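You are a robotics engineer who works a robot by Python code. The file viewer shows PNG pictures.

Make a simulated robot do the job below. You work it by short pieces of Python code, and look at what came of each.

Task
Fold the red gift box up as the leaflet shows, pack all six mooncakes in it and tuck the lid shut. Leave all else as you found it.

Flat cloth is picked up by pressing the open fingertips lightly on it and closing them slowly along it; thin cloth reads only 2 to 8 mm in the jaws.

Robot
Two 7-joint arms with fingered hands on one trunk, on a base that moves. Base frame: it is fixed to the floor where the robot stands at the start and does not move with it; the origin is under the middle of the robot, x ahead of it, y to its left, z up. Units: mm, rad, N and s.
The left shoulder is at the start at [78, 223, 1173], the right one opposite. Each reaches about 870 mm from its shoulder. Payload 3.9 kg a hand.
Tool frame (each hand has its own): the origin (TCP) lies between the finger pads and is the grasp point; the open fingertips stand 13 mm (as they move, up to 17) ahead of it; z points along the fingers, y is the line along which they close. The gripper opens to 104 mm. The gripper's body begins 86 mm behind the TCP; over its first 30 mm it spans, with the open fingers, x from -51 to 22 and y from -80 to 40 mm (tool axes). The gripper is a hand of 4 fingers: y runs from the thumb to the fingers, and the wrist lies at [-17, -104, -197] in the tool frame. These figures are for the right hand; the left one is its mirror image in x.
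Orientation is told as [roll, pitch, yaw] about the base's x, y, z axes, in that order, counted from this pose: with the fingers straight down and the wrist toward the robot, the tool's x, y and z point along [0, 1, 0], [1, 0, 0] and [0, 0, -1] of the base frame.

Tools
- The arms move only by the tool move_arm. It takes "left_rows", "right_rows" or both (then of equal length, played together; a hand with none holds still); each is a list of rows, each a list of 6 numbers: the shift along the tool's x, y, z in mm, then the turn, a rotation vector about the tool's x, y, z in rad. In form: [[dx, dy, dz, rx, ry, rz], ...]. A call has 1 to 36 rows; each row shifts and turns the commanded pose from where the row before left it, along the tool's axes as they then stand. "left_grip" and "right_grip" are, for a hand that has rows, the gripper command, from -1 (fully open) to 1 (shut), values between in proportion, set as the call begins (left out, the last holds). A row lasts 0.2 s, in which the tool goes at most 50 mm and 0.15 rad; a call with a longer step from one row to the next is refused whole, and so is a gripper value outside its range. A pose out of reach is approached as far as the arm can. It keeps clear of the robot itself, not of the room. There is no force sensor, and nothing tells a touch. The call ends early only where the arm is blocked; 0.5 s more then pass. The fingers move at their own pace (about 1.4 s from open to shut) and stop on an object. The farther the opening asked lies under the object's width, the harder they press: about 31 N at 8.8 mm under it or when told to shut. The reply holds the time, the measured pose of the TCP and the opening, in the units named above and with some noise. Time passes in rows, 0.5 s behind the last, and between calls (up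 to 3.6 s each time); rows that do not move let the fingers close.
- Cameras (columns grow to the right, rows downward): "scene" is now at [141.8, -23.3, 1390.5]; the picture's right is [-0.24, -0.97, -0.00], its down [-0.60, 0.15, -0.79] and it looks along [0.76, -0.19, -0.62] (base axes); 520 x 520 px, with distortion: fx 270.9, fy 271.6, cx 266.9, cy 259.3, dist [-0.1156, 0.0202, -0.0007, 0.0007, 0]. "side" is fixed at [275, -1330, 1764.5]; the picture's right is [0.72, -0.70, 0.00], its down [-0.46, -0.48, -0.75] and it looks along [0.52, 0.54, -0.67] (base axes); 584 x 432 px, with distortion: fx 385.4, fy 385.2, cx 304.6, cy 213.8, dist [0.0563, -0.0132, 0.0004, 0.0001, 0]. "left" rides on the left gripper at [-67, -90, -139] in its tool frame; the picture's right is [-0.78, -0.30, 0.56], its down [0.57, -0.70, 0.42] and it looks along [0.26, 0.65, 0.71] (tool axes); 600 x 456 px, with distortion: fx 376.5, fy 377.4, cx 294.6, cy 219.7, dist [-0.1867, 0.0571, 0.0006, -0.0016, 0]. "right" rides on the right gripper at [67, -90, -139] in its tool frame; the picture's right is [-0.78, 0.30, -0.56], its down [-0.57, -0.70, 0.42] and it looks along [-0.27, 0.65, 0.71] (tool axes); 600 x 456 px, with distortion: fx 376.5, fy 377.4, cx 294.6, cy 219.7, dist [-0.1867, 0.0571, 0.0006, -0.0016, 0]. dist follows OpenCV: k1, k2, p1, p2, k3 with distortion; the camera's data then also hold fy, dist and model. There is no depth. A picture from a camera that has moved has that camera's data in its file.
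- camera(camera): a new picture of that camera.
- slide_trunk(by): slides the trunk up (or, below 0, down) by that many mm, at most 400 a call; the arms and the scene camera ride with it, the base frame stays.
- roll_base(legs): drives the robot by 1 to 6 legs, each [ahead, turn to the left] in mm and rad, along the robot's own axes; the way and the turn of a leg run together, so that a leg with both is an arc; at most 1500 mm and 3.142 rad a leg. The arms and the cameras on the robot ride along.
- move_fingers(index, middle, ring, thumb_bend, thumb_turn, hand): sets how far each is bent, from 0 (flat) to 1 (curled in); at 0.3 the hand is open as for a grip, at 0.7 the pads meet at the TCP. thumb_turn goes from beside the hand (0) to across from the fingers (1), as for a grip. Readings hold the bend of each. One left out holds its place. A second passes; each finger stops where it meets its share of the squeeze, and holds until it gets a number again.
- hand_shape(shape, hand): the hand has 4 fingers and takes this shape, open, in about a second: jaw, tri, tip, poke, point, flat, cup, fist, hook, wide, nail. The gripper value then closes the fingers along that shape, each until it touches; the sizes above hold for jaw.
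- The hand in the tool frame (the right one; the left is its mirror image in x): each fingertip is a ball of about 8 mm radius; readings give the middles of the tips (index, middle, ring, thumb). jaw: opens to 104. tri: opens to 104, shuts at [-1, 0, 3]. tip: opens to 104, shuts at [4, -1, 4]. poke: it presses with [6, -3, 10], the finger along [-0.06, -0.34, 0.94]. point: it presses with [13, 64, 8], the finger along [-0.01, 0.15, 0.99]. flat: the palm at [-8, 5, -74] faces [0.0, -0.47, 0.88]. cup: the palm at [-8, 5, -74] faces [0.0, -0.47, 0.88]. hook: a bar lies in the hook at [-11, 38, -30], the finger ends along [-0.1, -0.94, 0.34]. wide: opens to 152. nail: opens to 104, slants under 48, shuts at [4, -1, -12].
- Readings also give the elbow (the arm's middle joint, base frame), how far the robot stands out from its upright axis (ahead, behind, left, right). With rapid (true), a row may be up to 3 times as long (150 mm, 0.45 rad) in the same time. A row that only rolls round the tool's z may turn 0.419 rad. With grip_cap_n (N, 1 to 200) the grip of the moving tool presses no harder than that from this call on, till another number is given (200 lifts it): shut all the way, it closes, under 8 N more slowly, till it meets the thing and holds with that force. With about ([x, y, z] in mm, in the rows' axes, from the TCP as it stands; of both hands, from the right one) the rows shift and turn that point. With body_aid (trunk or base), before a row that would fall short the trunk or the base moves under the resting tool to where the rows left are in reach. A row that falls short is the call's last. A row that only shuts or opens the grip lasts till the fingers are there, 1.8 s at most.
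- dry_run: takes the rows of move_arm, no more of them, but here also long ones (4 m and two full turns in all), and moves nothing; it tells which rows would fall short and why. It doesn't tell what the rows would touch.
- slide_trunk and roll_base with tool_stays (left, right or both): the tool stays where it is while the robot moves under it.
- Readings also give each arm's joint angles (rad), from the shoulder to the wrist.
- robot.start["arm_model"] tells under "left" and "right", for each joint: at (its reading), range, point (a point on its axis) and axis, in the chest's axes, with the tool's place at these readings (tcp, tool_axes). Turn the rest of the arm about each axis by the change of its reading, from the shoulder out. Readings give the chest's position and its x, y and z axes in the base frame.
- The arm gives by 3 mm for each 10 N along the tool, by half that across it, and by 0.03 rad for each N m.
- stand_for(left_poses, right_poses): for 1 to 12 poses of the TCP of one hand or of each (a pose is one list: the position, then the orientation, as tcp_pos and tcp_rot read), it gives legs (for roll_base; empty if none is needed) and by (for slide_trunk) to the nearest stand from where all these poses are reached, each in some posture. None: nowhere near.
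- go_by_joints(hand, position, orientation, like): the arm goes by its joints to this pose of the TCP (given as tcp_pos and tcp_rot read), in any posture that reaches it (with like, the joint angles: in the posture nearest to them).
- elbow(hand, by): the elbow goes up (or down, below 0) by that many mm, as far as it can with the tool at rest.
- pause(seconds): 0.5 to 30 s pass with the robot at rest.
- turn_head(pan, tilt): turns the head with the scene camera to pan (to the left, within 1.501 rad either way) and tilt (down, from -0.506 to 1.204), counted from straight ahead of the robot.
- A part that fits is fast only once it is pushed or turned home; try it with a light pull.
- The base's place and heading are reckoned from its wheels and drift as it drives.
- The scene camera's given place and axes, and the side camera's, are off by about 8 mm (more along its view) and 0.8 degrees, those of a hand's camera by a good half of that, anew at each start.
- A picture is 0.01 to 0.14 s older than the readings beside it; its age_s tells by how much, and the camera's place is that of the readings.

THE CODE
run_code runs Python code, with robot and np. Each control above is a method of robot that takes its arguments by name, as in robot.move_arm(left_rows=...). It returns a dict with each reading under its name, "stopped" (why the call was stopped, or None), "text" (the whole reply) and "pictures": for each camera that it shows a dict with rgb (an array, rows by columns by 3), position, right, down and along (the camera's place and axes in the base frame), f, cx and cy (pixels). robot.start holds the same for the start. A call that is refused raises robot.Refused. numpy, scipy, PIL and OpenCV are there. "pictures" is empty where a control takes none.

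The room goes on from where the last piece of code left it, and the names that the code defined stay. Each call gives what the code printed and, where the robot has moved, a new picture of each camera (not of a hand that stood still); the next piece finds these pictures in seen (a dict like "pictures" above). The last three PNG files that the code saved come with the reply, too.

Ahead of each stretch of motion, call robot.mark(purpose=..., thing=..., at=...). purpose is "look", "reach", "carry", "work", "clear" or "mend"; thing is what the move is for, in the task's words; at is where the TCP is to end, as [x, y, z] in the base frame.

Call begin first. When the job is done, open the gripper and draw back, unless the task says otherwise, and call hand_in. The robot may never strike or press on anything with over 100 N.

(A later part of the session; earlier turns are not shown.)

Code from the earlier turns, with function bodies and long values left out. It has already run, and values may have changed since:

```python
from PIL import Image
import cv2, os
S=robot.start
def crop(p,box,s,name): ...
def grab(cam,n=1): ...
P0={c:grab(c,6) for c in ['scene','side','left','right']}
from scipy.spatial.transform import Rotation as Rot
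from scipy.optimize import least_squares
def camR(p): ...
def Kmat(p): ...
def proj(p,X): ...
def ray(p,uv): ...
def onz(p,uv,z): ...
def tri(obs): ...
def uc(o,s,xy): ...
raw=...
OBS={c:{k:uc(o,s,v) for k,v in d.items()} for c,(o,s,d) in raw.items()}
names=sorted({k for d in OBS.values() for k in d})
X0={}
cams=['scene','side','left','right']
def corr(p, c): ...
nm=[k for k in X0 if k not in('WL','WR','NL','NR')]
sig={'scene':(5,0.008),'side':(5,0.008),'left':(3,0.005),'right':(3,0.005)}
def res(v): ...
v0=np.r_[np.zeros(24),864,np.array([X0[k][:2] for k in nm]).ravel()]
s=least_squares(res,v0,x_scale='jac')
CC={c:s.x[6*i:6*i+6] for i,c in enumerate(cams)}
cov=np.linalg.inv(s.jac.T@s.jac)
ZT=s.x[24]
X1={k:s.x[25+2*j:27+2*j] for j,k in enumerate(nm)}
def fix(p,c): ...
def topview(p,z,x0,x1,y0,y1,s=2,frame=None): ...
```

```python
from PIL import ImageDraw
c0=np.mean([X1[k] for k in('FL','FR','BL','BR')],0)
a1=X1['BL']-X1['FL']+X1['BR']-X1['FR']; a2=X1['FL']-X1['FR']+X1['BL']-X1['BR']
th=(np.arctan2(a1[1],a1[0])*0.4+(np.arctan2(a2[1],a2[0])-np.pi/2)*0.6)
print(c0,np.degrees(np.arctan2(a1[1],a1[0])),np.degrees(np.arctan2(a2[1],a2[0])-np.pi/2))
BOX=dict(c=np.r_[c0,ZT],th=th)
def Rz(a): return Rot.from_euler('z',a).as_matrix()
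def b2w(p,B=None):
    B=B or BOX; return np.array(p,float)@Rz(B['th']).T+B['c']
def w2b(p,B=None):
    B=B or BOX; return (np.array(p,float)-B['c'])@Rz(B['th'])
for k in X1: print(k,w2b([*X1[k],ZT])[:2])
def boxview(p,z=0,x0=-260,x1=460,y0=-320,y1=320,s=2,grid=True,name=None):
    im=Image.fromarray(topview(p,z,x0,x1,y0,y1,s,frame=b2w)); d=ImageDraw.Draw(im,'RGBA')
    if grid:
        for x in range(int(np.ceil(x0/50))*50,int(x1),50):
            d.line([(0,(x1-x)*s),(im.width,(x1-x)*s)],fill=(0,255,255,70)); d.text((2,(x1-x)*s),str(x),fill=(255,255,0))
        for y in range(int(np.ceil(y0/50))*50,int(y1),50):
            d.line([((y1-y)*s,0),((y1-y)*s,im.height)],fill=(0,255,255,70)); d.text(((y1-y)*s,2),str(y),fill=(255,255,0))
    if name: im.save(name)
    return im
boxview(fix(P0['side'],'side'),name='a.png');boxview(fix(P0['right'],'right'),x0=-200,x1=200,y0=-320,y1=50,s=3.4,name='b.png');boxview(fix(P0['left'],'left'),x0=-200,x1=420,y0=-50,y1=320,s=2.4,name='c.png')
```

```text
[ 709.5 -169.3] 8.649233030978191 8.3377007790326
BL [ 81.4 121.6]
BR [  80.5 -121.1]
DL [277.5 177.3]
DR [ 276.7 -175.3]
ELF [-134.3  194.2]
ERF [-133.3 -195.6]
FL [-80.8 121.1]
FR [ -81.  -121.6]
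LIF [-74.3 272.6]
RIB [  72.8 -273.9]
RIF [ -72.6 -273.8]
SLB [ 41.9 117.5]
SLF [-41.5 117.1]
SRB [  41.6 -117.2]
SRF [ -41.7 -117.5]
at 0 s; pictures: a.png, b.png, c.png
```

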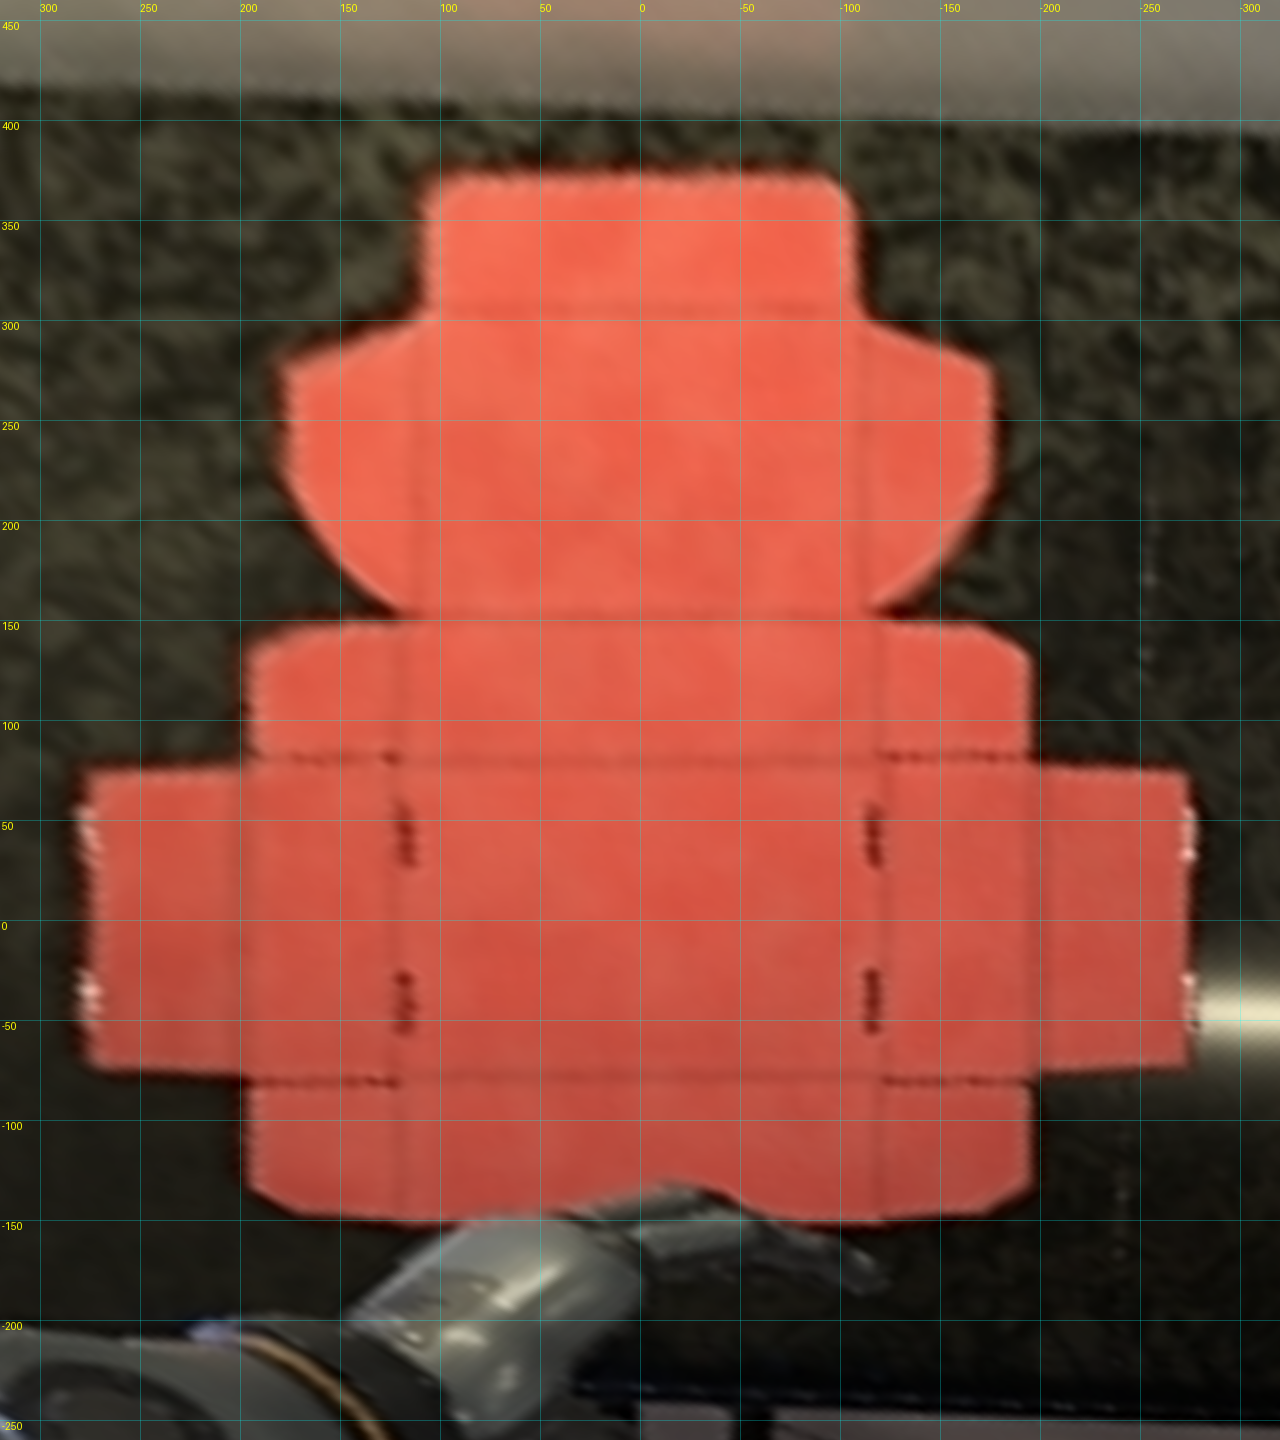

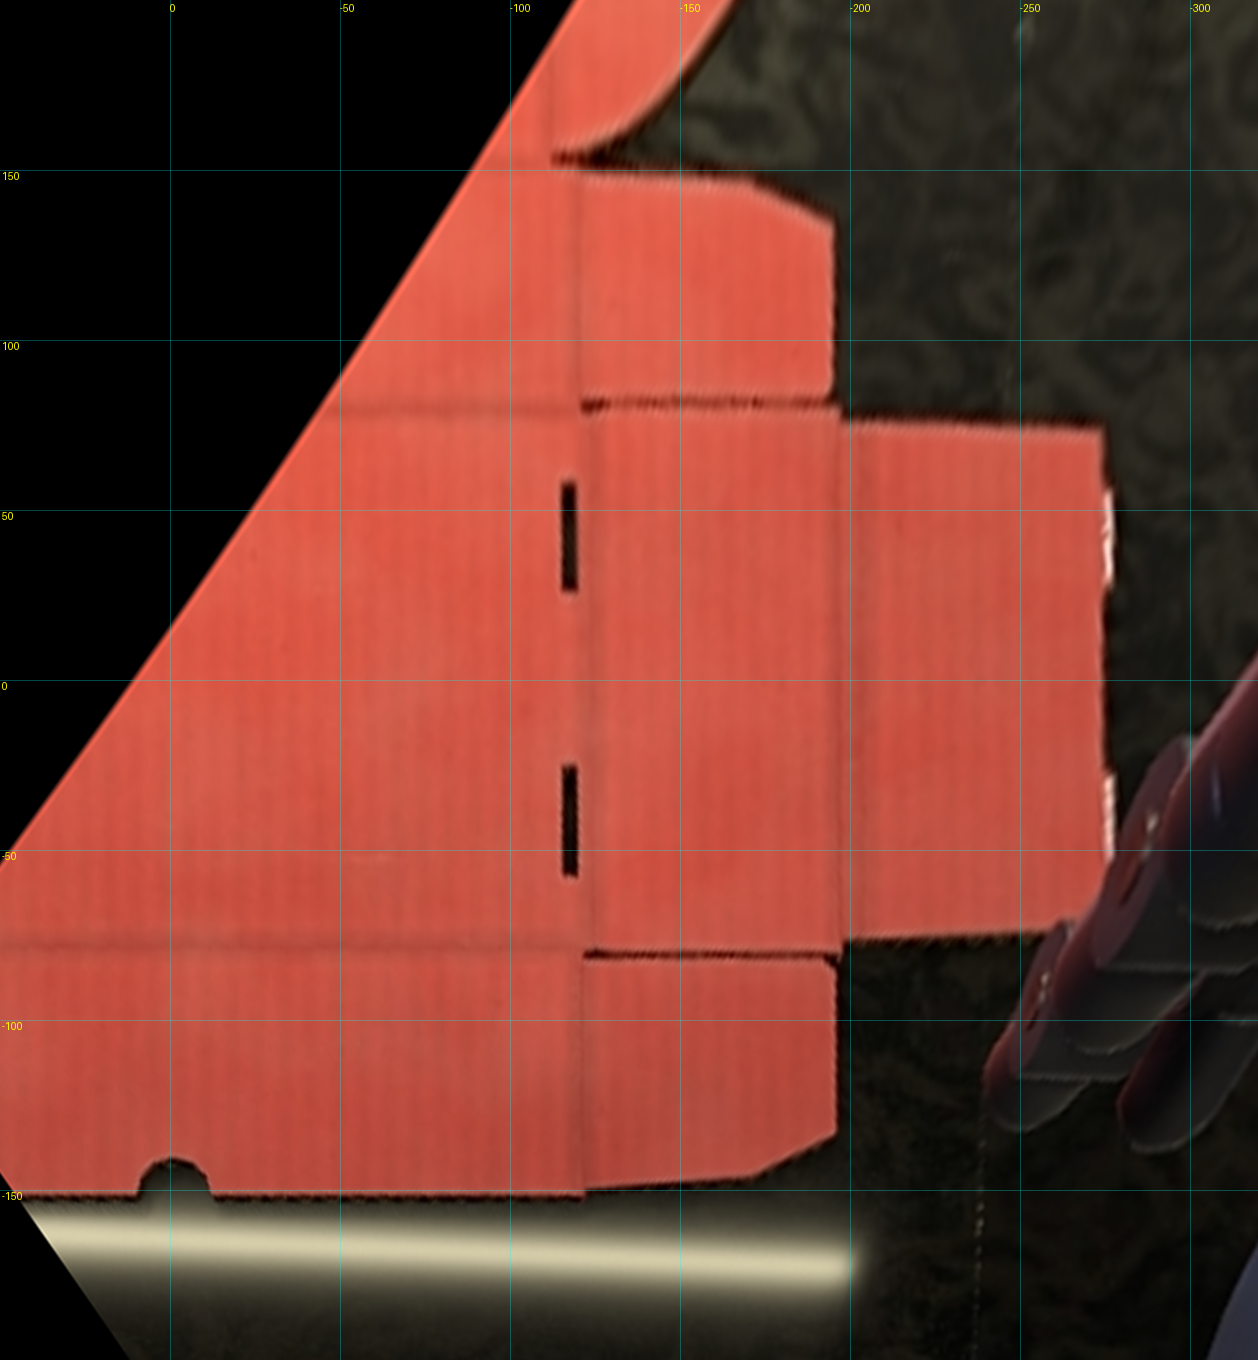

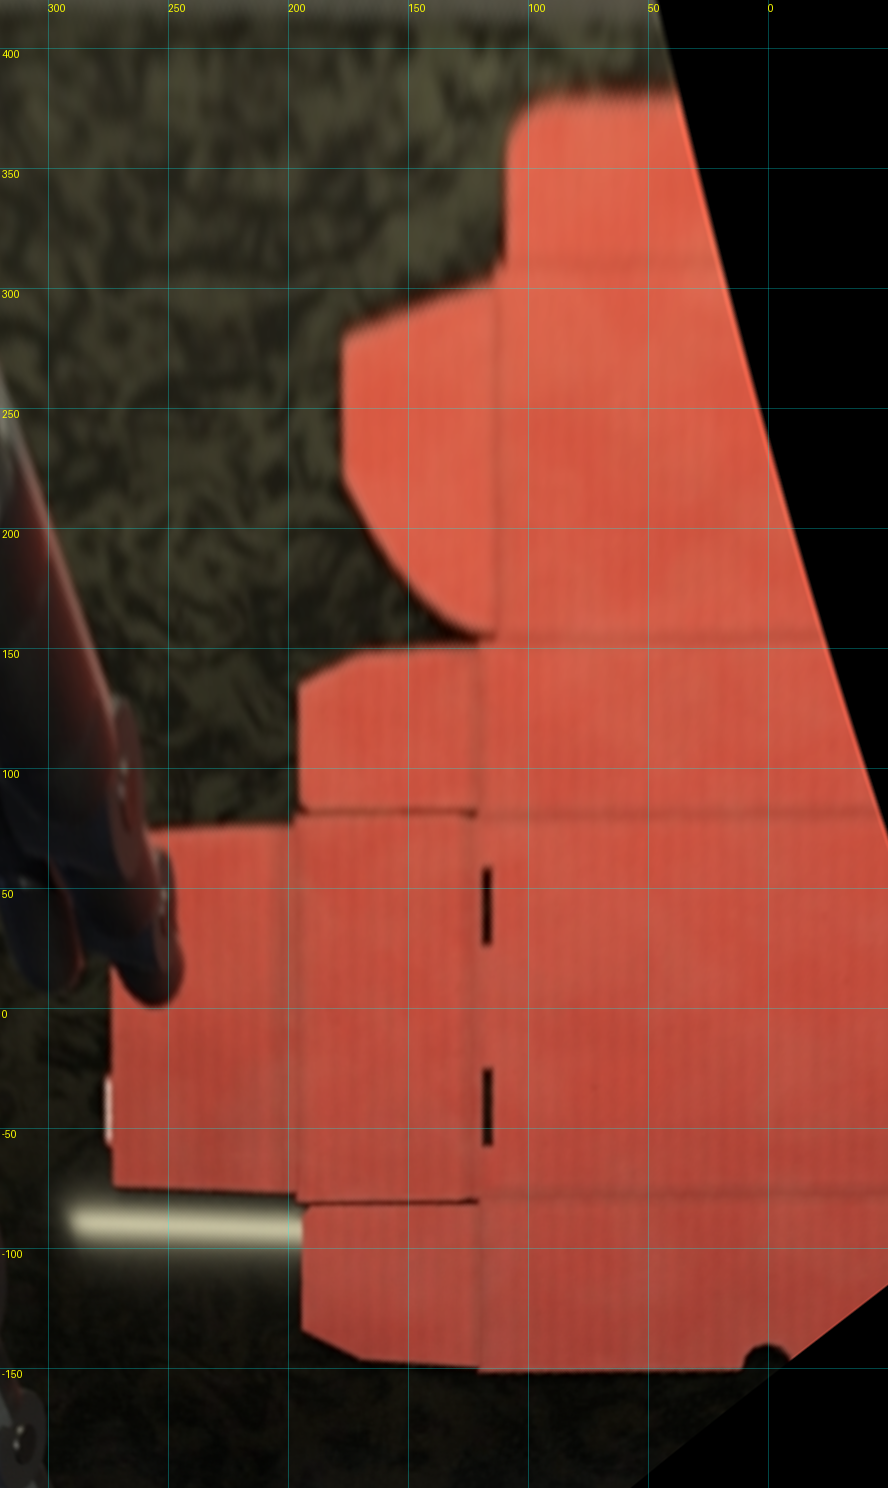

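```python
sc=fix(P0['scene'],'scene'); sd=fix(P0['side'],'side')
crop(P0['side'],(0,80,200,432),4,'a.png')
crop(P0['scene'],(350,140,520,260),8,'b.png')
print('green',tri([(sc,uc((340,130),6,(474,350))),(sd,uc((330,230),9,(1005,255)))]))
print('leaflet TL',tri([(sc,uc((340,130),6,(768,172))),(sd,uc((324,220),5,(254,44)))]))
print('board back right',tri([(sc,uc((340,130),6,(540,328))),(sd,uc((324,220),5,(856,270)))]))
print('leaflet BL',onz(sd,uc((324,220),5,(40,556)),ZT))
for n,xy in dict(green=(474,350),purple=(592,360),yellow=(664,400),pink=(527,398),white=(495,428)).items(): print(n,onz(sc,uc((340,130),6,xy),900))
```

```text
green (array([ 1123.9, -1055. ,   883.9]), [array([0. , 0.1]), array([ 0. , -0.2])])
leaflet TL (array([ 861.9, -970.1, 1122.8]), [array([-0.1, -0.2]), array([-0.1,  0.3])])
board back right (array([ 1193. , -1191.7,   867.7]), [array([-0.2, -0.4]), array([-0.2,  0.8])])
leaflet BL [[ 712.5 -985.   864.3]]
green [[ 1093.5 -1023.    900. ]]
purple [[ 1059.7 -1114.3   900. ]]
yellow [[  985.6 -1118.3   900. ]]
pink [[ 1008.6 -1002.7   900. ]]
white [[ 969.5 -938.8  900. ]]
at 0 s; pictures: a.png, b.png
```

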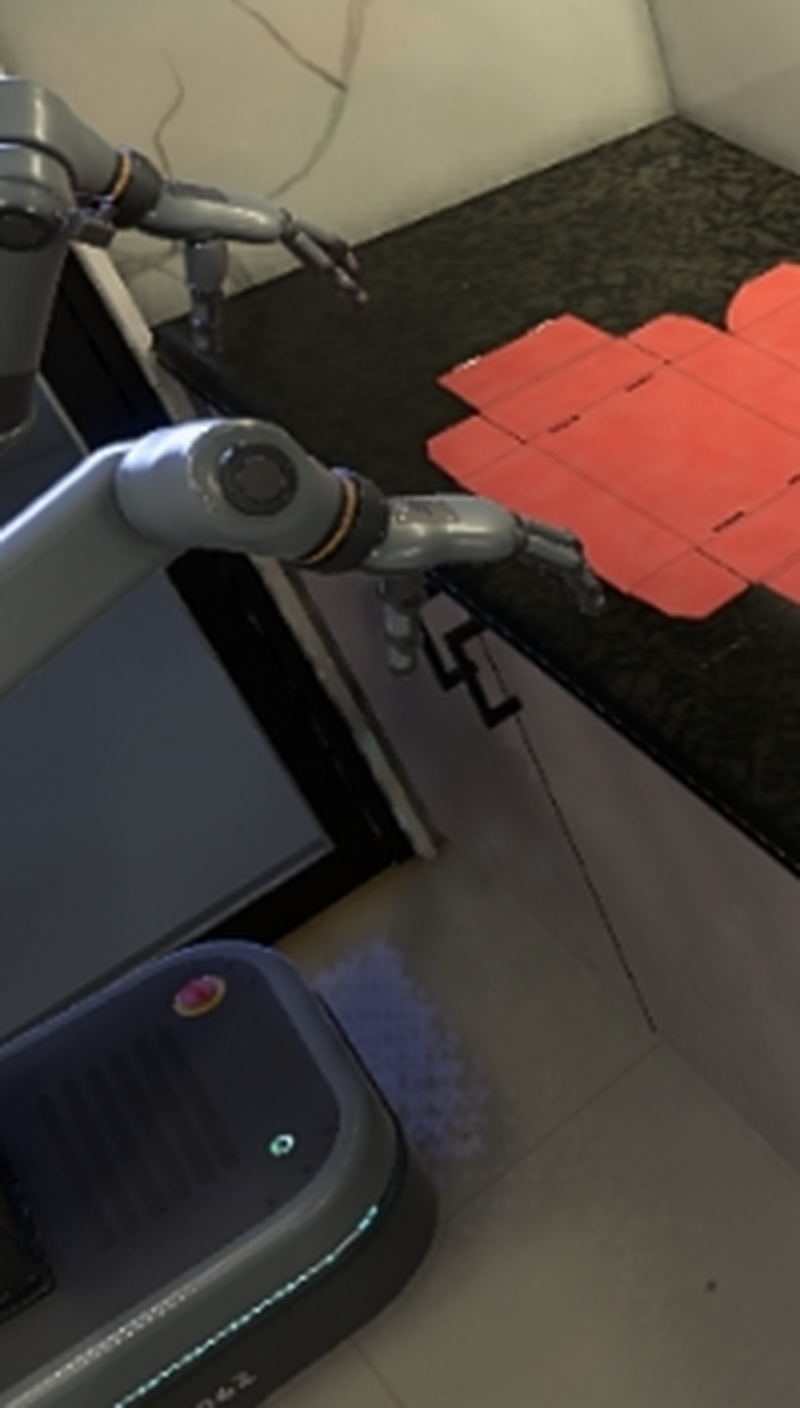

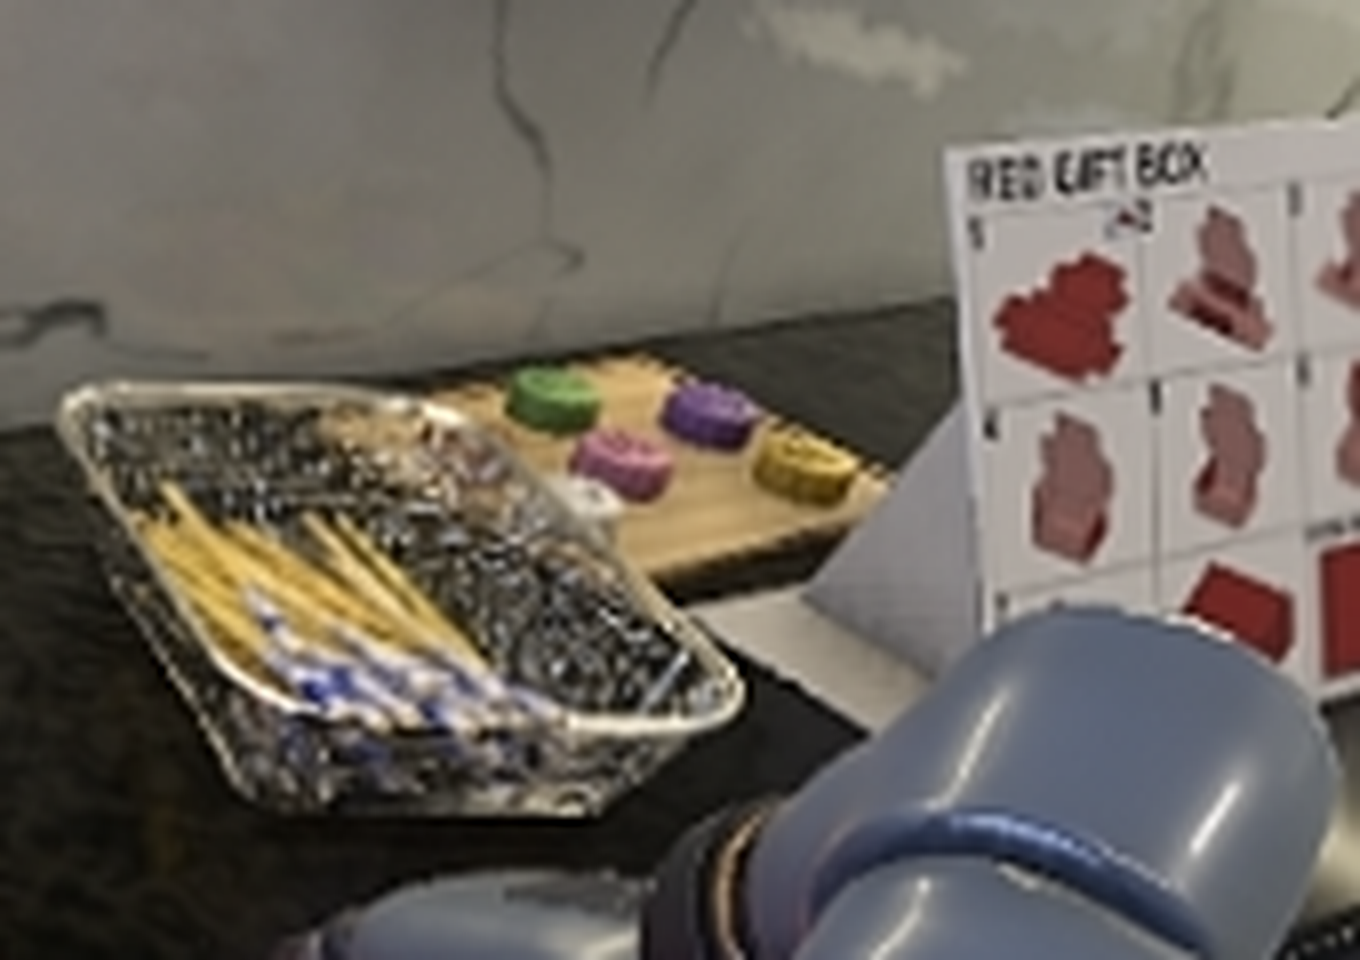

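```python
for z in (0,40,250,300):
    print(z,'base front bottom',onz(sd,uc((0,80),4,(437,1225)),z),'top corner',onz(sd,uc((0,80),4,(285,960)),z),onz(sd,uc((0,80),4,(398,1120)),z))
print('cabinet bottom',onz(sd,uc((0,80),4,(655,1030)),100),onz(sd,uc((0,80),4,(440,848)),100))
for xy in [(150,335),(430,578),(798,870)]: print('edge',onz(sd,uc((0,80),4,xy),ZT-3))
print('handles',tri([(sd,uc((0,80),4,(495,722))),(sc,np.array([281,387.]))]))
print('corner', onz(sd,uc((0,80),4,(678,117)),ZT))
AM=S['arm_model']
R0=np.array([[0,1,0],[1,0,0],[0,0,-1.]]).T
def rpy2R(r): return Rot.from_euler('xyz',r).as_matrix()@R0
def R2rpy(R): return Rot.from_matrix(R@R0.T).as_euler('xyz')
def fk(h,q):
    m=AM[h]; R=np.eye(3); t=np.zeros(3); pts=[]; axs=[]
    for i in range(7):
        p=np.array(m['point'][i]); a=np.array(m['axis'][i]); a=a/np.linalg.norm(a)
        pts.append(R@p+t); axs.append(R@a)
        Ri=Rot.from_rotvec(a*(q[i]-m['at'][i])).as_matrix()
        t=R@(p-Ri@p)+t; R=R@Ri
    T=np.array(m['tool_axes']).T
    return R@np.array(m['tcp'])+t,R@T,np.array(pts),np.array(axs)
def ik(h,p,R,q0,n=60):
    rg=np.array(AM[h]['range']); q=np.array(q0,float); mid=rg.mean(1); half=(rg[:,1]-rg[:,0])/2
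    for i in range(n):
        pp,RR,pts,axs=fk(h,q)
        e=np.r_[(p-pp)/300,Rot.from_matrix(R@RR.T).as_rotvec()]
        J=np.r_[np.cross(axs,pp-pts).T/300,axs.T]
        Ji=J.T@np.linalg.inv(J@J.T+1e-3*np.eye(6))
        g=-((q-mid)/half)**5*0.15*(i<n-10)
        dq=Ji@e+(np.eye(7)-Ji@J)@g
        dq*=min(1,0.3/np.abs(dq).max()) if np.abs(dq).max()>0 else 1
        q=np.clip(q+dq,rg[:,0]+0.02,rg[:,1]-0.02)
    pp,RR,pts,axs=fk(h,q)
    return q,np.linalg.norm(p-pp),np.linalg.norm(Rot.from_matrix(R@RR.T).as_rotvec()),pts
def chest_of(x,y,hd,z): return np.array([x,y,z]),Rz(hd)
def test(h,p,R,ch,q0=None):
    c,Rc=ch; q0=q0 if q0 is not None else ([0.3,0.6,0,1.6,0,-0.8,0])
    q,ep,er,pts=ik(h,Rc.T@(p-c),Rc.T@R,q0); return q,ep,er,pts@Rc.T+c
for h in('left','right'):
    p,R,pts,_=fk(h,S[h+'_joint angles']); print(p+S['chest position'],R2rpy(R).round(3),(R.T@(pts[4:]-p).T).T)
```

```text
0 base front bottom [[ 211.6 -131.3    0. ]] top corner [[220.  343.6  -0. ]] [[231.7  24.   -0. ]]
40 base front bottom [[ 213.1 -158.5   40. ]] top corner [[221.3 305.6  40. ]] [[232.7  -6.8  40. ]]
250 base front bottom [[ 220.8 -301.2  250. ]] top corner [[228.  106.3 250. ]] [[ 238. -168.  250.]]
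300 base front bottom [[ 222.6 -335.2  300. ]] top corner [[229.6  58.9 300. ]] [[ 239.3 -206.4  300. ]]
cabinet bottom [[ 490.9 -153.9  100. ]] [[425.7 281.8 100. ]]
edge [[429.  365.5 861.3]]
edge [[ 471.5 -176.1  861.3]]
edge [[ 525.4 -649.9  861.3]]
handles (array([ 470.3, -158.3,  662.1]), [array([-0.5,  0.6]), array([-0.4, -0.9])])
corner [[1049.8  429.4  864.3]]
[ 487.1   46.8 1003.2] [ 0. -0.  0.] [[  55.9 -218.1   10.9]
 [  16.9 -104.5 -196.5]
 [  16.8  -71.4 -152.6]]
[ 452.7 -401.9  978.4] [-0. -0.  0.] [[ -77.3 -334.6 -166.9]
 [ -16.8 -104.4 -196.5]
 [ -16.9  -71.3 -152.6]]
at 0 s; pictures: none, as the robot has not moved
```

```python
d2r=np.radians
def ori(yaw=0,pitch=0,roll=0):
    # in the box frame: roll about hand's forward axis, pitch>0 tips the fingers forward, then yaw
    return Rot.from_euler('xyz',[d2r(roll),-d2r(pitch),d2r(yaw)]).as_matrix()@R0
poses=[('front',(-135,-40,10),(0,0)),('side0',(0,-255,10),(90,0)),('side0b',(0,-255,10),(70,0)),('side1',(0,-60,150),(90,0)),('side2',(0,-120,25),(90,0)),('back',(150,-140,10),(0,0)),('back90',(120,-170,10),(90,0)),('back60',(130,-150,10),(60,0)),('lid',(40,-140,200),(30,30)),('tuck',(50,0,290),(0,30)),('hold',(0,0,10),(45,0))]
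for D,zc in [(580,1170),(500,1170),(500,1270),(440,1170),(440,1270),(440,1350)]:
    print('D',D,zc)
    for n,p,o in poses:
        q,ep,er,pts=test('right',np.array(p,float)+[D,0,864],ori(*o),chest_of(0,0,0,zc),q0=[0.2,1.0,0.3,1.6,0.5,-0.8,0.3])
        print('  %-7s'%n,np.round(q,2).tolist(),round(ep),round(er,2),'elbow',pts[3]-[D,0,864])
```

```text
D 580 1170
  front   [0.22, 0.35, -0.85, 2.24, -0.14, -1.73, 0.94] 0 0.0 elbow [-423.5 -297.8   37.9]
  side0   [0.72, 1.02, -0.61, 1.51, 1.8, -1.39, -1.14] 0 0.0 elbow [-327.  -437.6  216. ]
  side0b  [0.57, 1.06, -0.5, 1.69, 1.63, -1.21, -0.77] 0 0.0 elbow [-359.8 -453.6  202.1]
  side1   [1.12, 0.86, -0.77, 1.67, 1.77, -1.36, -0.63] 0 0.0 elbow [-252.8 -378.2  268.9]
  side2   [0.85, 0.87, -0.75, 1.63, 1.67, -1.28, -0.85] 0 0.0 elbow [-289.5 -399.1  209.5]
  back    [0.83, 0.47, -0.66, 1.31, 0.45, -1.21, 0.71] 0 0.0 elbow [-267.3 -303.5  151.5]
  back90  [1.21, 0.48, -0.69, 0.58, 1.63, -1.46, -1.39] 0 0.0 elbow [-213.1 -273.   252. ]
  back60  [0.97, 0.64, -0.7, 1.14, 1.4, -1.14, -0.62] 0 0.0 elbow [-249.6 -335.5  205.4]
  lid     [0.45, 0.88, -0.32, 2.17, 0.73, -0.94, 0.4] 0 0.0 elbow [-367.4 -427.7  151.7]
  tuck    [1.09, 0.53, -0.8, 1.95, 0.16, -1.63, 1.12] 0 0.0 elbow [-228.6 -296.1  219.8]
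  hold    [0.75, 0.63, -0.88, 1.84, 0.79, -1.14, 0.34] 0 0.0 elbow [-289.9 -346.9  149.4]
D 500 1170
  front   [-0.22, 0.08, -0.93, 2.36, -0.58, -1.66, 0.63] 0 0.0 elbow [-478.  -220.5   19. ]
  side0   [0.44, 1.19, -0.44, 1.87, 1.81, -1.32, -1.05] 0 0.0 elbow [-315.5 -477.1  216.2]
  side0b  [0.26, 1.21, -0.33, 2.02, 1.63, -1.14, -0.68] 0 0.0 elbow [-349.1 -485.8  208.9]
  side1   [0.98, 1.02, -0.7, 2.03, 1.77, -1.29, -0.46] 0 0.0 elbow [-209.8 -421.5  263.1]
  side2   [0.66, 1.04, -0.69, 2.0, 1.64, -1.21, -0.71] 0 0.0 elbow [-259.9 -442.8  206.5]
  back    [0.63, 0.61, -0.67, 1.71, 0.4, -1.34, 0.84] 0 0.0 elbow [-233.8 -351.1  125.9]
  back90  [0.89, 0.83, -0.72, 1.37, 1.71, -1.35, -1.05] 0 0.0 elbow [-197.7 -386.3  212. ]
  back60  [0.75, 0.85, -0.68, 1.63, 1.35, -1.11, -0.39] 0 0.0 elbow [-225.1 -401.2  186.1]
  lid     [0.23, 0.95, -0.22, 2.45, 0.67, -0.99, 0.5] 0 0.0 elbow [-344.3 -449.9  144.4]
  tuck    [1.09, 0.61, -0.87, 2.22, 0.2, -1.83, 1.25] 0 0.0 elbow [-151.9 -315.6  228.6]
  hold    [0.61, 0.71, -0.9, 2.13, 0.65, -1.21, 0.48] 0 0.0 elbow [-246.1 -375.   132.5]
D 500 1270
  front   [-0.25, 0.29, -0.94, 2.19, -0.52, -1.39, 0.88] 0 0.0 elbow [-489.8 -280.6  127. ]
  side0   [0.38, 1.04, -0.54, 1.72, 1.67, -1.23, -1.18] 0 0.0 elbow [-316.2 -456.3  271.3]
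  side0b  [0.22, 1.06, -0.46, 1.87, 1.49, -1.04, -0.81] 0 0.0 elbow [-351.1 -465.5  265. ]
  side1   [0.8, 0.95, -0.78, 2.01, 1.58, -1.2, -0.55] 0 0.0 elbow [-226.4 -417.6  311.2]
  side2   [0.55, 0.91, -0.76, 1.85, 1.49, -1.12, -0.84] 0 0.0 elbow [-271.9 -423.5  260.1]
  back    [0.49, 0.44, -0.64, 1.51, 0.21, -1.15, 0.77] 0 0.0 elbow [-264.1 -315.2  181.6]
  back90  [0.81, 0.67, -0.73, 1.18, 1.61, -1.27, -1.22] 0 0.0 elbow [-200.4 -356.2  270.4]
  back60  [0.65, 0.71, -0.71, 1.45, 1.26, -0.99, -0.53] 0 0.0 elbow [-234.6 -375.3  244.6]
  lid     [0.03, 0.78, -0.33, 2.36, 0.47, -0.81, 0.35] 0 0.0 elbow [-394.7 -419.4  194.6]
  tuck    [0.56, 0.21, -0.78, 2.13, -0.39, -1.62, 0.87] 0 0.0 elbow [-249.5 -246.1  174.2]
  hold    [0.4, 0.55, -0.9, 1.93, 0.46, -1.07, 0.32] 0 0.0 elbow [-294.1 -346.   177.7]
D 440 1170
  front   [-0.49, 0.08, -1.09, 2.45, -0.81, -1.55, 0.59] 0 0.0 elbow [-499.1 -212.3   43.4]
  side0   [0.18, 1.29, -0.27, 2.09, 1.82, -1.26, -1.01] 0 0.0 elbow [-308.  -495.7  224.9]
  side0b  [-0.01, 1.29, -0.14, 2.22, 1.63, -1.08, -0.65] 0 0.0 elbow [-343.1 -499.7  221.6]
  side1   [0.88, 1.12, -0.63, 2.26, 1.76, -1.25, -0.34] 0 0.0 elbow [-178.  -446.2  262.2]
  side2   [0.5, 1.14, -0.61, 2.23, 1.6, -1.16, -0.62] 0 0.0 elbow [-239.5 -466.5  207.4]
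  back    [0.49, 0.68, -0.68, 1.96, 0.36, -1.42, 0.92] 0 0.0 elbow [-209.5 -377.3  114.2]
  back90  [0.73, 0.97, -0.67, 1.7, 1.71, -1.29, -0.93] 0 0.0 elbow [-180.9 -427.8  205.7]
  back60  [0.59, 0.97, -0.64, 1.9, 1.3, -1.08, -0.27] 0 0.0 elbow [-206.6 -434.2  181.7]
  lid     [-0.0, 0.96, -0.1, 2.49, 0.64, -1.01, 0.52] 82 0.17 elbow [-341.6 -458.9  138.8]
  tuck    [1.1, 0.6, -0.91, 2.39, 0.2, -1.99, 1.32] 2 0.01 elbow [ -90.6 -312.3  229. ]
  hold    [0.47, 0.72, -0.91, 2.31, 0.52, -1.29, 0.54] 0 0.0 elbow [-220.1 -383.4  111.4]
D 440 1270
  front   [-0.43, 0.35, -1.04, 2.27, -0.68, -1.34, 0.92] 0 0.0 elbow [-485.1 -290.3  146. ]
  side0   [0.16, 1.14, -0.45, 1.95, 1.66, -1.17, -1.14] 0 0.0 elbow [-307.1 -478.1  280.7]
  side0b  [-0.0, 1.15, -0.36, 2.07, 1.46, -0.98, -0.77] 0 0.0 elbow [-342.7 -482.2  277.6]
  side1   [0.68, 1.04, -0.74, 2.24, 1.52, -1.17, -0.44] 0 0.0 elbow [-197.8 -441.8  307.4]
  side2   [0.39, 1.0, -0.73, 2.08, 1.41, -1.08, -0.75] 0 0.0 elbow [-253.3 -448.   260. ]
  back    [0.32, 0.48, -0.64, 1.75, 0.13, -1.22, 0.81] 0 0.0 elbow [-250.6 -335.1  164. ]
  back90  [0.63, 0.83, -0.72, 1.54, 1.59, -1.2, -1.08] 0 0.0 elbow [-186.8 -403.9  261.4]
  back60  [0.48, 0.82, -0.69, 1.74, 1.17, -0.97, -0.4] 0 0.0 elbow [-220.  -409.4  236. ]
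  lid     [-0.18, 0.87, -0.31, 2.49, 0.36, -0.77, 0.44] 23 0.04 elbow [-389.4 -438.7  212.3]
  tuck    [0.35, 0.03, -0.84, 2.25, -0.63, -1.65, 0.7] 0 0.0 elbow [-249.5 -203.3  140.3]
  hold    [0.24, 0.57, -0.92, 2.1, 0.32, -1.12, 0.36] 0 0.0 elbow [-279.3 -355.6  162.7]
D 440 1350
  front   [-0.4, 0.39, -1.01, 2.05, -0.69, -1.15, 1.09] 0 0.0 elbow [-478.1 -304.1  227.1]
  side0   [0.17, 1.0, -0.55, 1.76, 1.56, -1.11, -1.26] 0 0.0 elbow [-302.1 -454.8  323.5]
  side0b  [0.03, 1.02, -0.5, 1.88, 1.39, -0.9, -0.9] 0 0.0 elbow [-337.  -461.   322.5]
  side1   [0.55, 0.94, -0.81, 2.15, 1.36, -1.1, -0.54] 0 0.0 elbow [-215.3 -430.   345.9]
  side2   [0.33, 0.88, -0.8, 1.9, 1.33, -1.01, -0.89] 0 0.0 elbow [-260.6 -425.2  305.8]
  back    [0.26, 0.37, -0.64, 1.53, 0.01, -1.02, 0.78] 0 0.0 elbow [-267.4 -307.   226.1]
  back90  [0.6, 0.69, -0.74, 1.32, 1.53, -1.14, -1.24] 0 0.0 elbow [-185.7 -372.5  310.6]
  back60  [0.44, 0.7, -0.73, 1.53, 1.14, -0.87, -0.55] 0 0.0 elbow [-223.4 -382.2  288.1]
  lid     [-0.28, 0.73, -0.4, 2.38, 0.26, -0.6, 0.29] 0 0.0 elbow [-422.1 -406.4  266.3]
  tuck    [0.15, 0.13, -0.9, 2.18, -0.72, -1.42, 0.83] 0 0.0 elbow [-306.5 -235.8  202.2]
  hold    [0.14, 0.47, -0.92, 1.88, 0.24, -0.95, 0.25] 0 0.0 elbow [-309.9 -330.6  222.4]
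at 0 s; pictures: none, as the robot has not moved
```

```python
robot.mark(purpose="look",thing="the floor to the right, before driving up to the red gift box",at=[453,-402,978])
r=robot.turn_head(pan=-1.35,tilt=0.65)
print(r['text']); print(r.keys())
```

```text
clock: 1.7
left_tcp_pos: [488.9, 45.6, 1002.5]
left_tcp_rot: [0.003, 0.0, 0.0]
left_finger_gap: 103.5
left_shape: jaw
left_bend: [0.3, 0.3, 0.3, 0.3, 0.98]
left_fingertips: [[-11.8, 58.5, 2.7], [10.5, 59.9, 4.2], [35.1, 60.1, -0.2], [-0.6, -60.2, 1.4]]
left_joint angles: [0.417, -0.133, -0.515, 2.149, -0.311, -2.004, 0.464]
left_elbow: [206.6, 163.2, 921.7]
right_tcp_pos: [453.1, -402.2, 978.2]
right_tcp_rot: [0.0, 0.0, 0.001]
right_finger_gap: 103.7
right_shape: jaw
right_bend: [0.3, 0.3, 0.3, 0.3, 0.98]
right_fingertips: [[11.8, 59.2, 3.5], [-10.7, 60.1, 4.2], [-34.9, 58.9, 0.2], [-0.7, -59.9, 0.9]]
right_joint angles: [-0.616, 1.388, 0.543, 2.349, 1.126, -1.052, 0.588]
right_elbow: [10.4, -506.0, 1143.6]
trunk travel left (down, up): [-624.0, 316.0]
robot x, y, heading: [-2.6, -0.3, 0.0]
stands out: [566.0, 235.0, 291.0, 576.0]
chest position: [-0.7, 0.1, 1170.8]
chest axes: [[1.0, 0.0, -0.0001], [0.0, 1.0, 0.0002], [0.0001, -0.0002, 1.0]]
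head pan, tilt: [-1.347, 0.649]
dict_keys(['stopped', 'text', 'clock', 'left_tcp_pos', 'left_tcp_rot', 'left_finger_gap', 'left_shape', 'left_bend', 'left_fingertips', 'left_joint angles', 'left_elbow', 'right_tcp_pos', 'right_tcp_rot', 'right_finger_gap', 'right_shape', 'right_bend', 'right_fingertips', 'right_joint angles', 'right_elbow', 'trunk travel left (down, up)', 'robot x, y, heading', 'stands out', 'chest position', 'chest axes', 'head pan, tilt', 'pictures'])
at 2 s; pictures: scene, side
```

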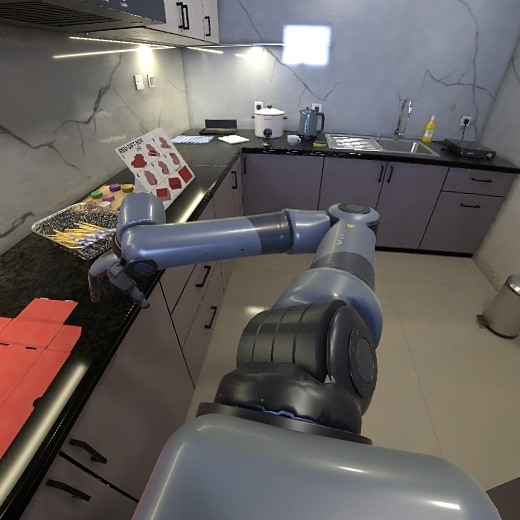

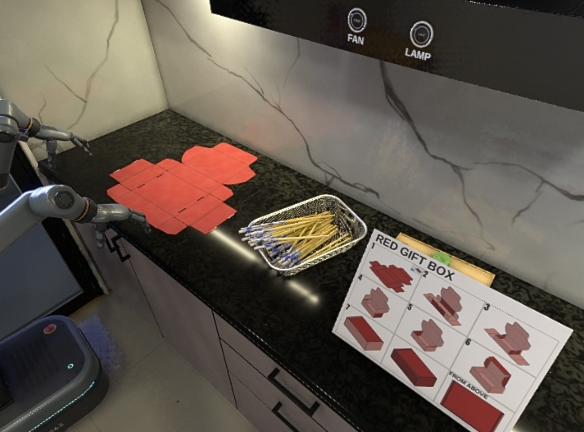

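```python
P1=grab('scene',3); s1=fix(P1,'scene')
for z in (0,450,750,900): print(z,onz(s1,[(478,493),(519,484),(500,519)],z))
print('hood',tri([(s1,np.array([165,22.])),(s1,np.array([165,22.]))]) if False else '')
crop(P1,(400,400,520,520),5,'a.png'); crop(P1,(20,110,220,270),6,'b.png')
# hood front-left lower corner seen in side (210,12) ; scene start (338,10)?
print(onz(sd,[(211,12),(583,112)],1500),onz(sd,[(211,12),(583,112)],1550))
```

```text
0 [[-787.8 -462.5    0. ]
 [-985.9 -525.1    0. ]
 [-847.2 -386.1    0. ]]
450 [[-512.4 -341.3  450. ]
 [-646.4 -383.6  450. ]
 [-552.6 -289.6  450. ]]
750 [[-328.8 -260.4  750. ]
 [-420.1 -289.3  750. ]
 [-356.1 -225.2  750. ]]
900 [[-237.  -220.   900. ]
 [-306.9 -242.1  900. ]
 [-257.9 -193.   900. ]]
hood 
[[  834.   -436.8  1500. ]
 [  916.8 -1238.2  1500. ]] [[  728.5  -605.9  1550. ]
 [  795.7 -1255.8  1550. ]]
at 2 s; pictures: a.png, b.png
```

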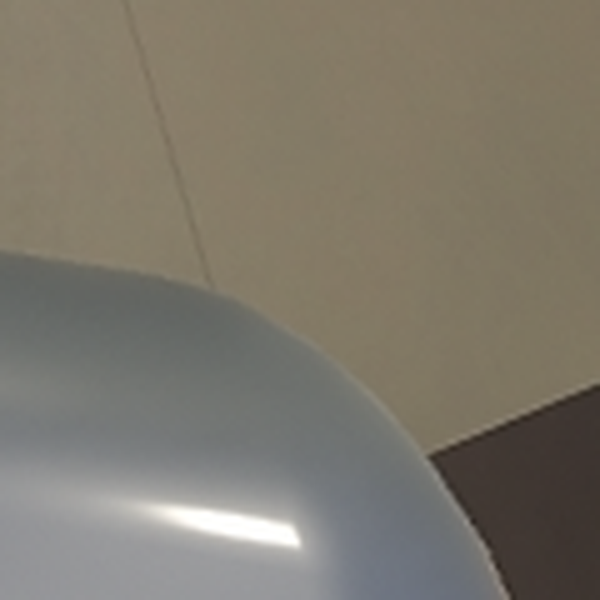

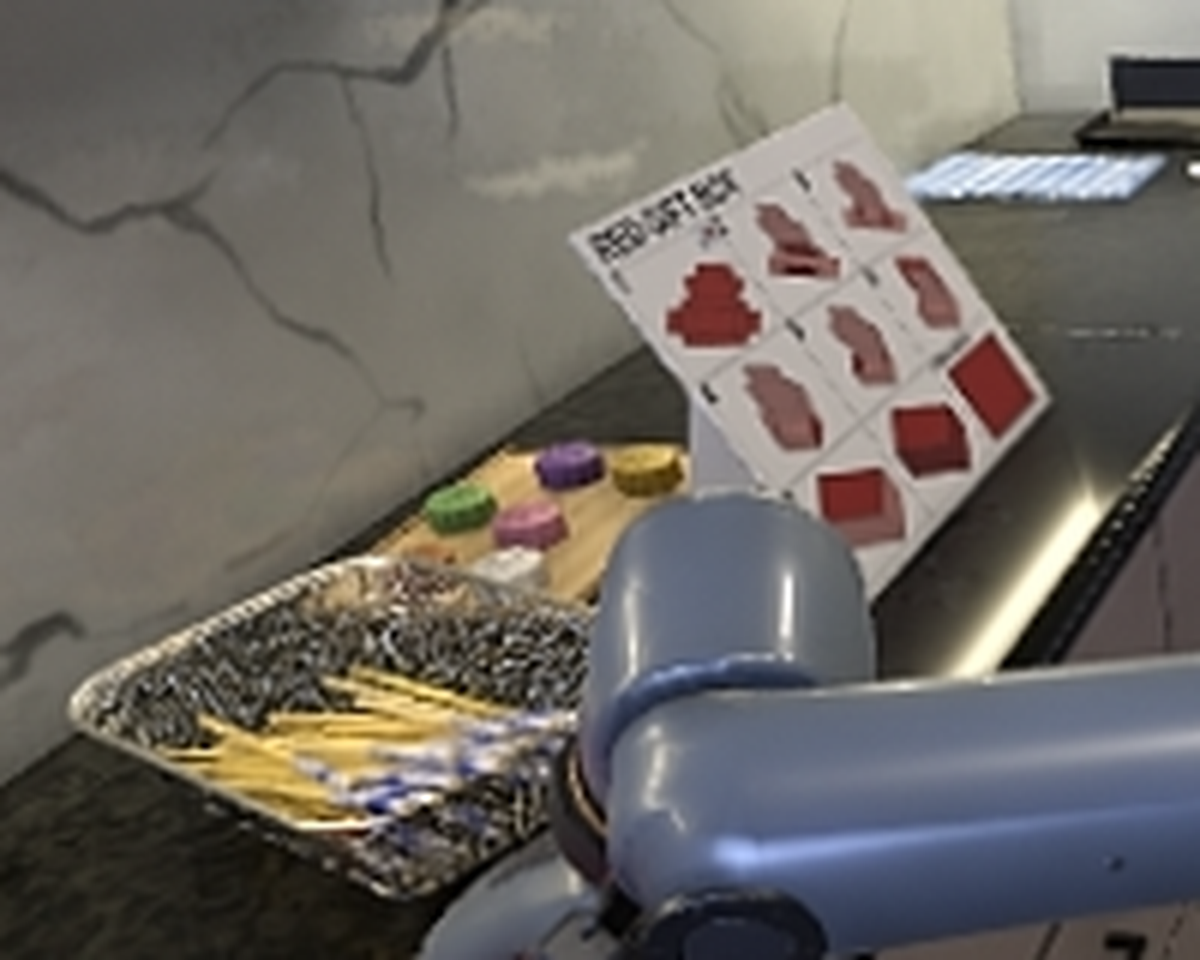

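```python
def legs_end(p,legs):
    x,y,h=p
    for s,t in legs:
        if abs(t)<1e-9: x+=s*np.cos(h); y+=s*np.sin(h)
        else: r_=s/t; x+=r_*(np.sin(h+t)-np.sin(h)); y-=r_*(np.cos(h+t)-np.cos(h)); h+=t
    return np.array([x,y,h])
tg=np.r_[BOX['c'][:2]-545*np.array([np.cos(th),np.sin(th)]),th]
a=d2r(64)
f=lambda v: legs_end(r['robot x, y, heading'],[[0,-a],[v[0],0],[v[1],a+th]])[:2]-tg[:2]
v=least_squares(f,[200,80]).x; legs=[[0,-float(a)],[float(v[0]),0],[float(v[1]),float(a+th)]]
print(tg,legs)
robot.mark(purpose="reach",thing="red gift box",at=[650,-130,1080])
r=robot.slide_trunk(by=80)
r=robot.roll_base(legs=legs); print(r['stopped'])
r=robot.turn_head(pan=0,tilt=0.85)
print(r['text'])
```

```text
[ 170.5 -249.5    0.1] [[0, -1.117010721276371], [236.6135954596547, 0], [83.84254061519395, 1.2647059573256272]]
None
clock: 13.0
left_tcp_pos: [655.9, -150.1, 1085.0]
left_tcp_rot: [0.003, -0.001, 0.116]
left_finger_gap: 103.5
left_shape: jaw
left_bend: [0.3, 0.3, 0.3, 0.3, 0.98]
left_fingertips: [[-11.8, 58.5, 2.7], [10.5, 59.9, 4.2], [35.1, 60.1, -0.2], [-0.6, -60.2, 1.4]]
left_joint angles: [0.419, -0.136, -0.513, 2.149, -0.312, -2.005, 0.461]
left_elbow: [361.7, -72.4, 999.6]
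right_tcp_pos: [673.8, -600.4, 1058.9]
right_tcp_rot: [0.0, 0.0, 0.115]
right_finger_gap: 103.7
right_shape: jaw
right_bend: [0.3, 0.3, 0.3, 0.3, 0.98]
right_fingertips: [[11.8, 59.2, 3.5], [-10.7, 60.1, 4.2], [-35.1, 59.5, -0.4], [-0.7, -59.9, 0.9]]
right_joint angles: [-0.616, 1.388, 0.545, 2.349, 1.127, -1.054, 0.59]
right_elbow: [241.2, -753.9, 1222.5]
trunk travel left (down, up): [-703.0, 237.0]
robot x, y, heading: [176.1, -252.4, 0.114]
stands out: [565.0, 238.0, 291.0, 576.0]
chest position: [177.2, -252.7, 1250.2]
chest axes: [[0.9934, 0.1146, -0.0001], [-0.1146, 0.9934, 0.0002], [0.0001, -0.0001, 1.0]]
head pan, tilt: [-0.002, 0.852]
at 13 s; pictures: scene, right, left, side
```

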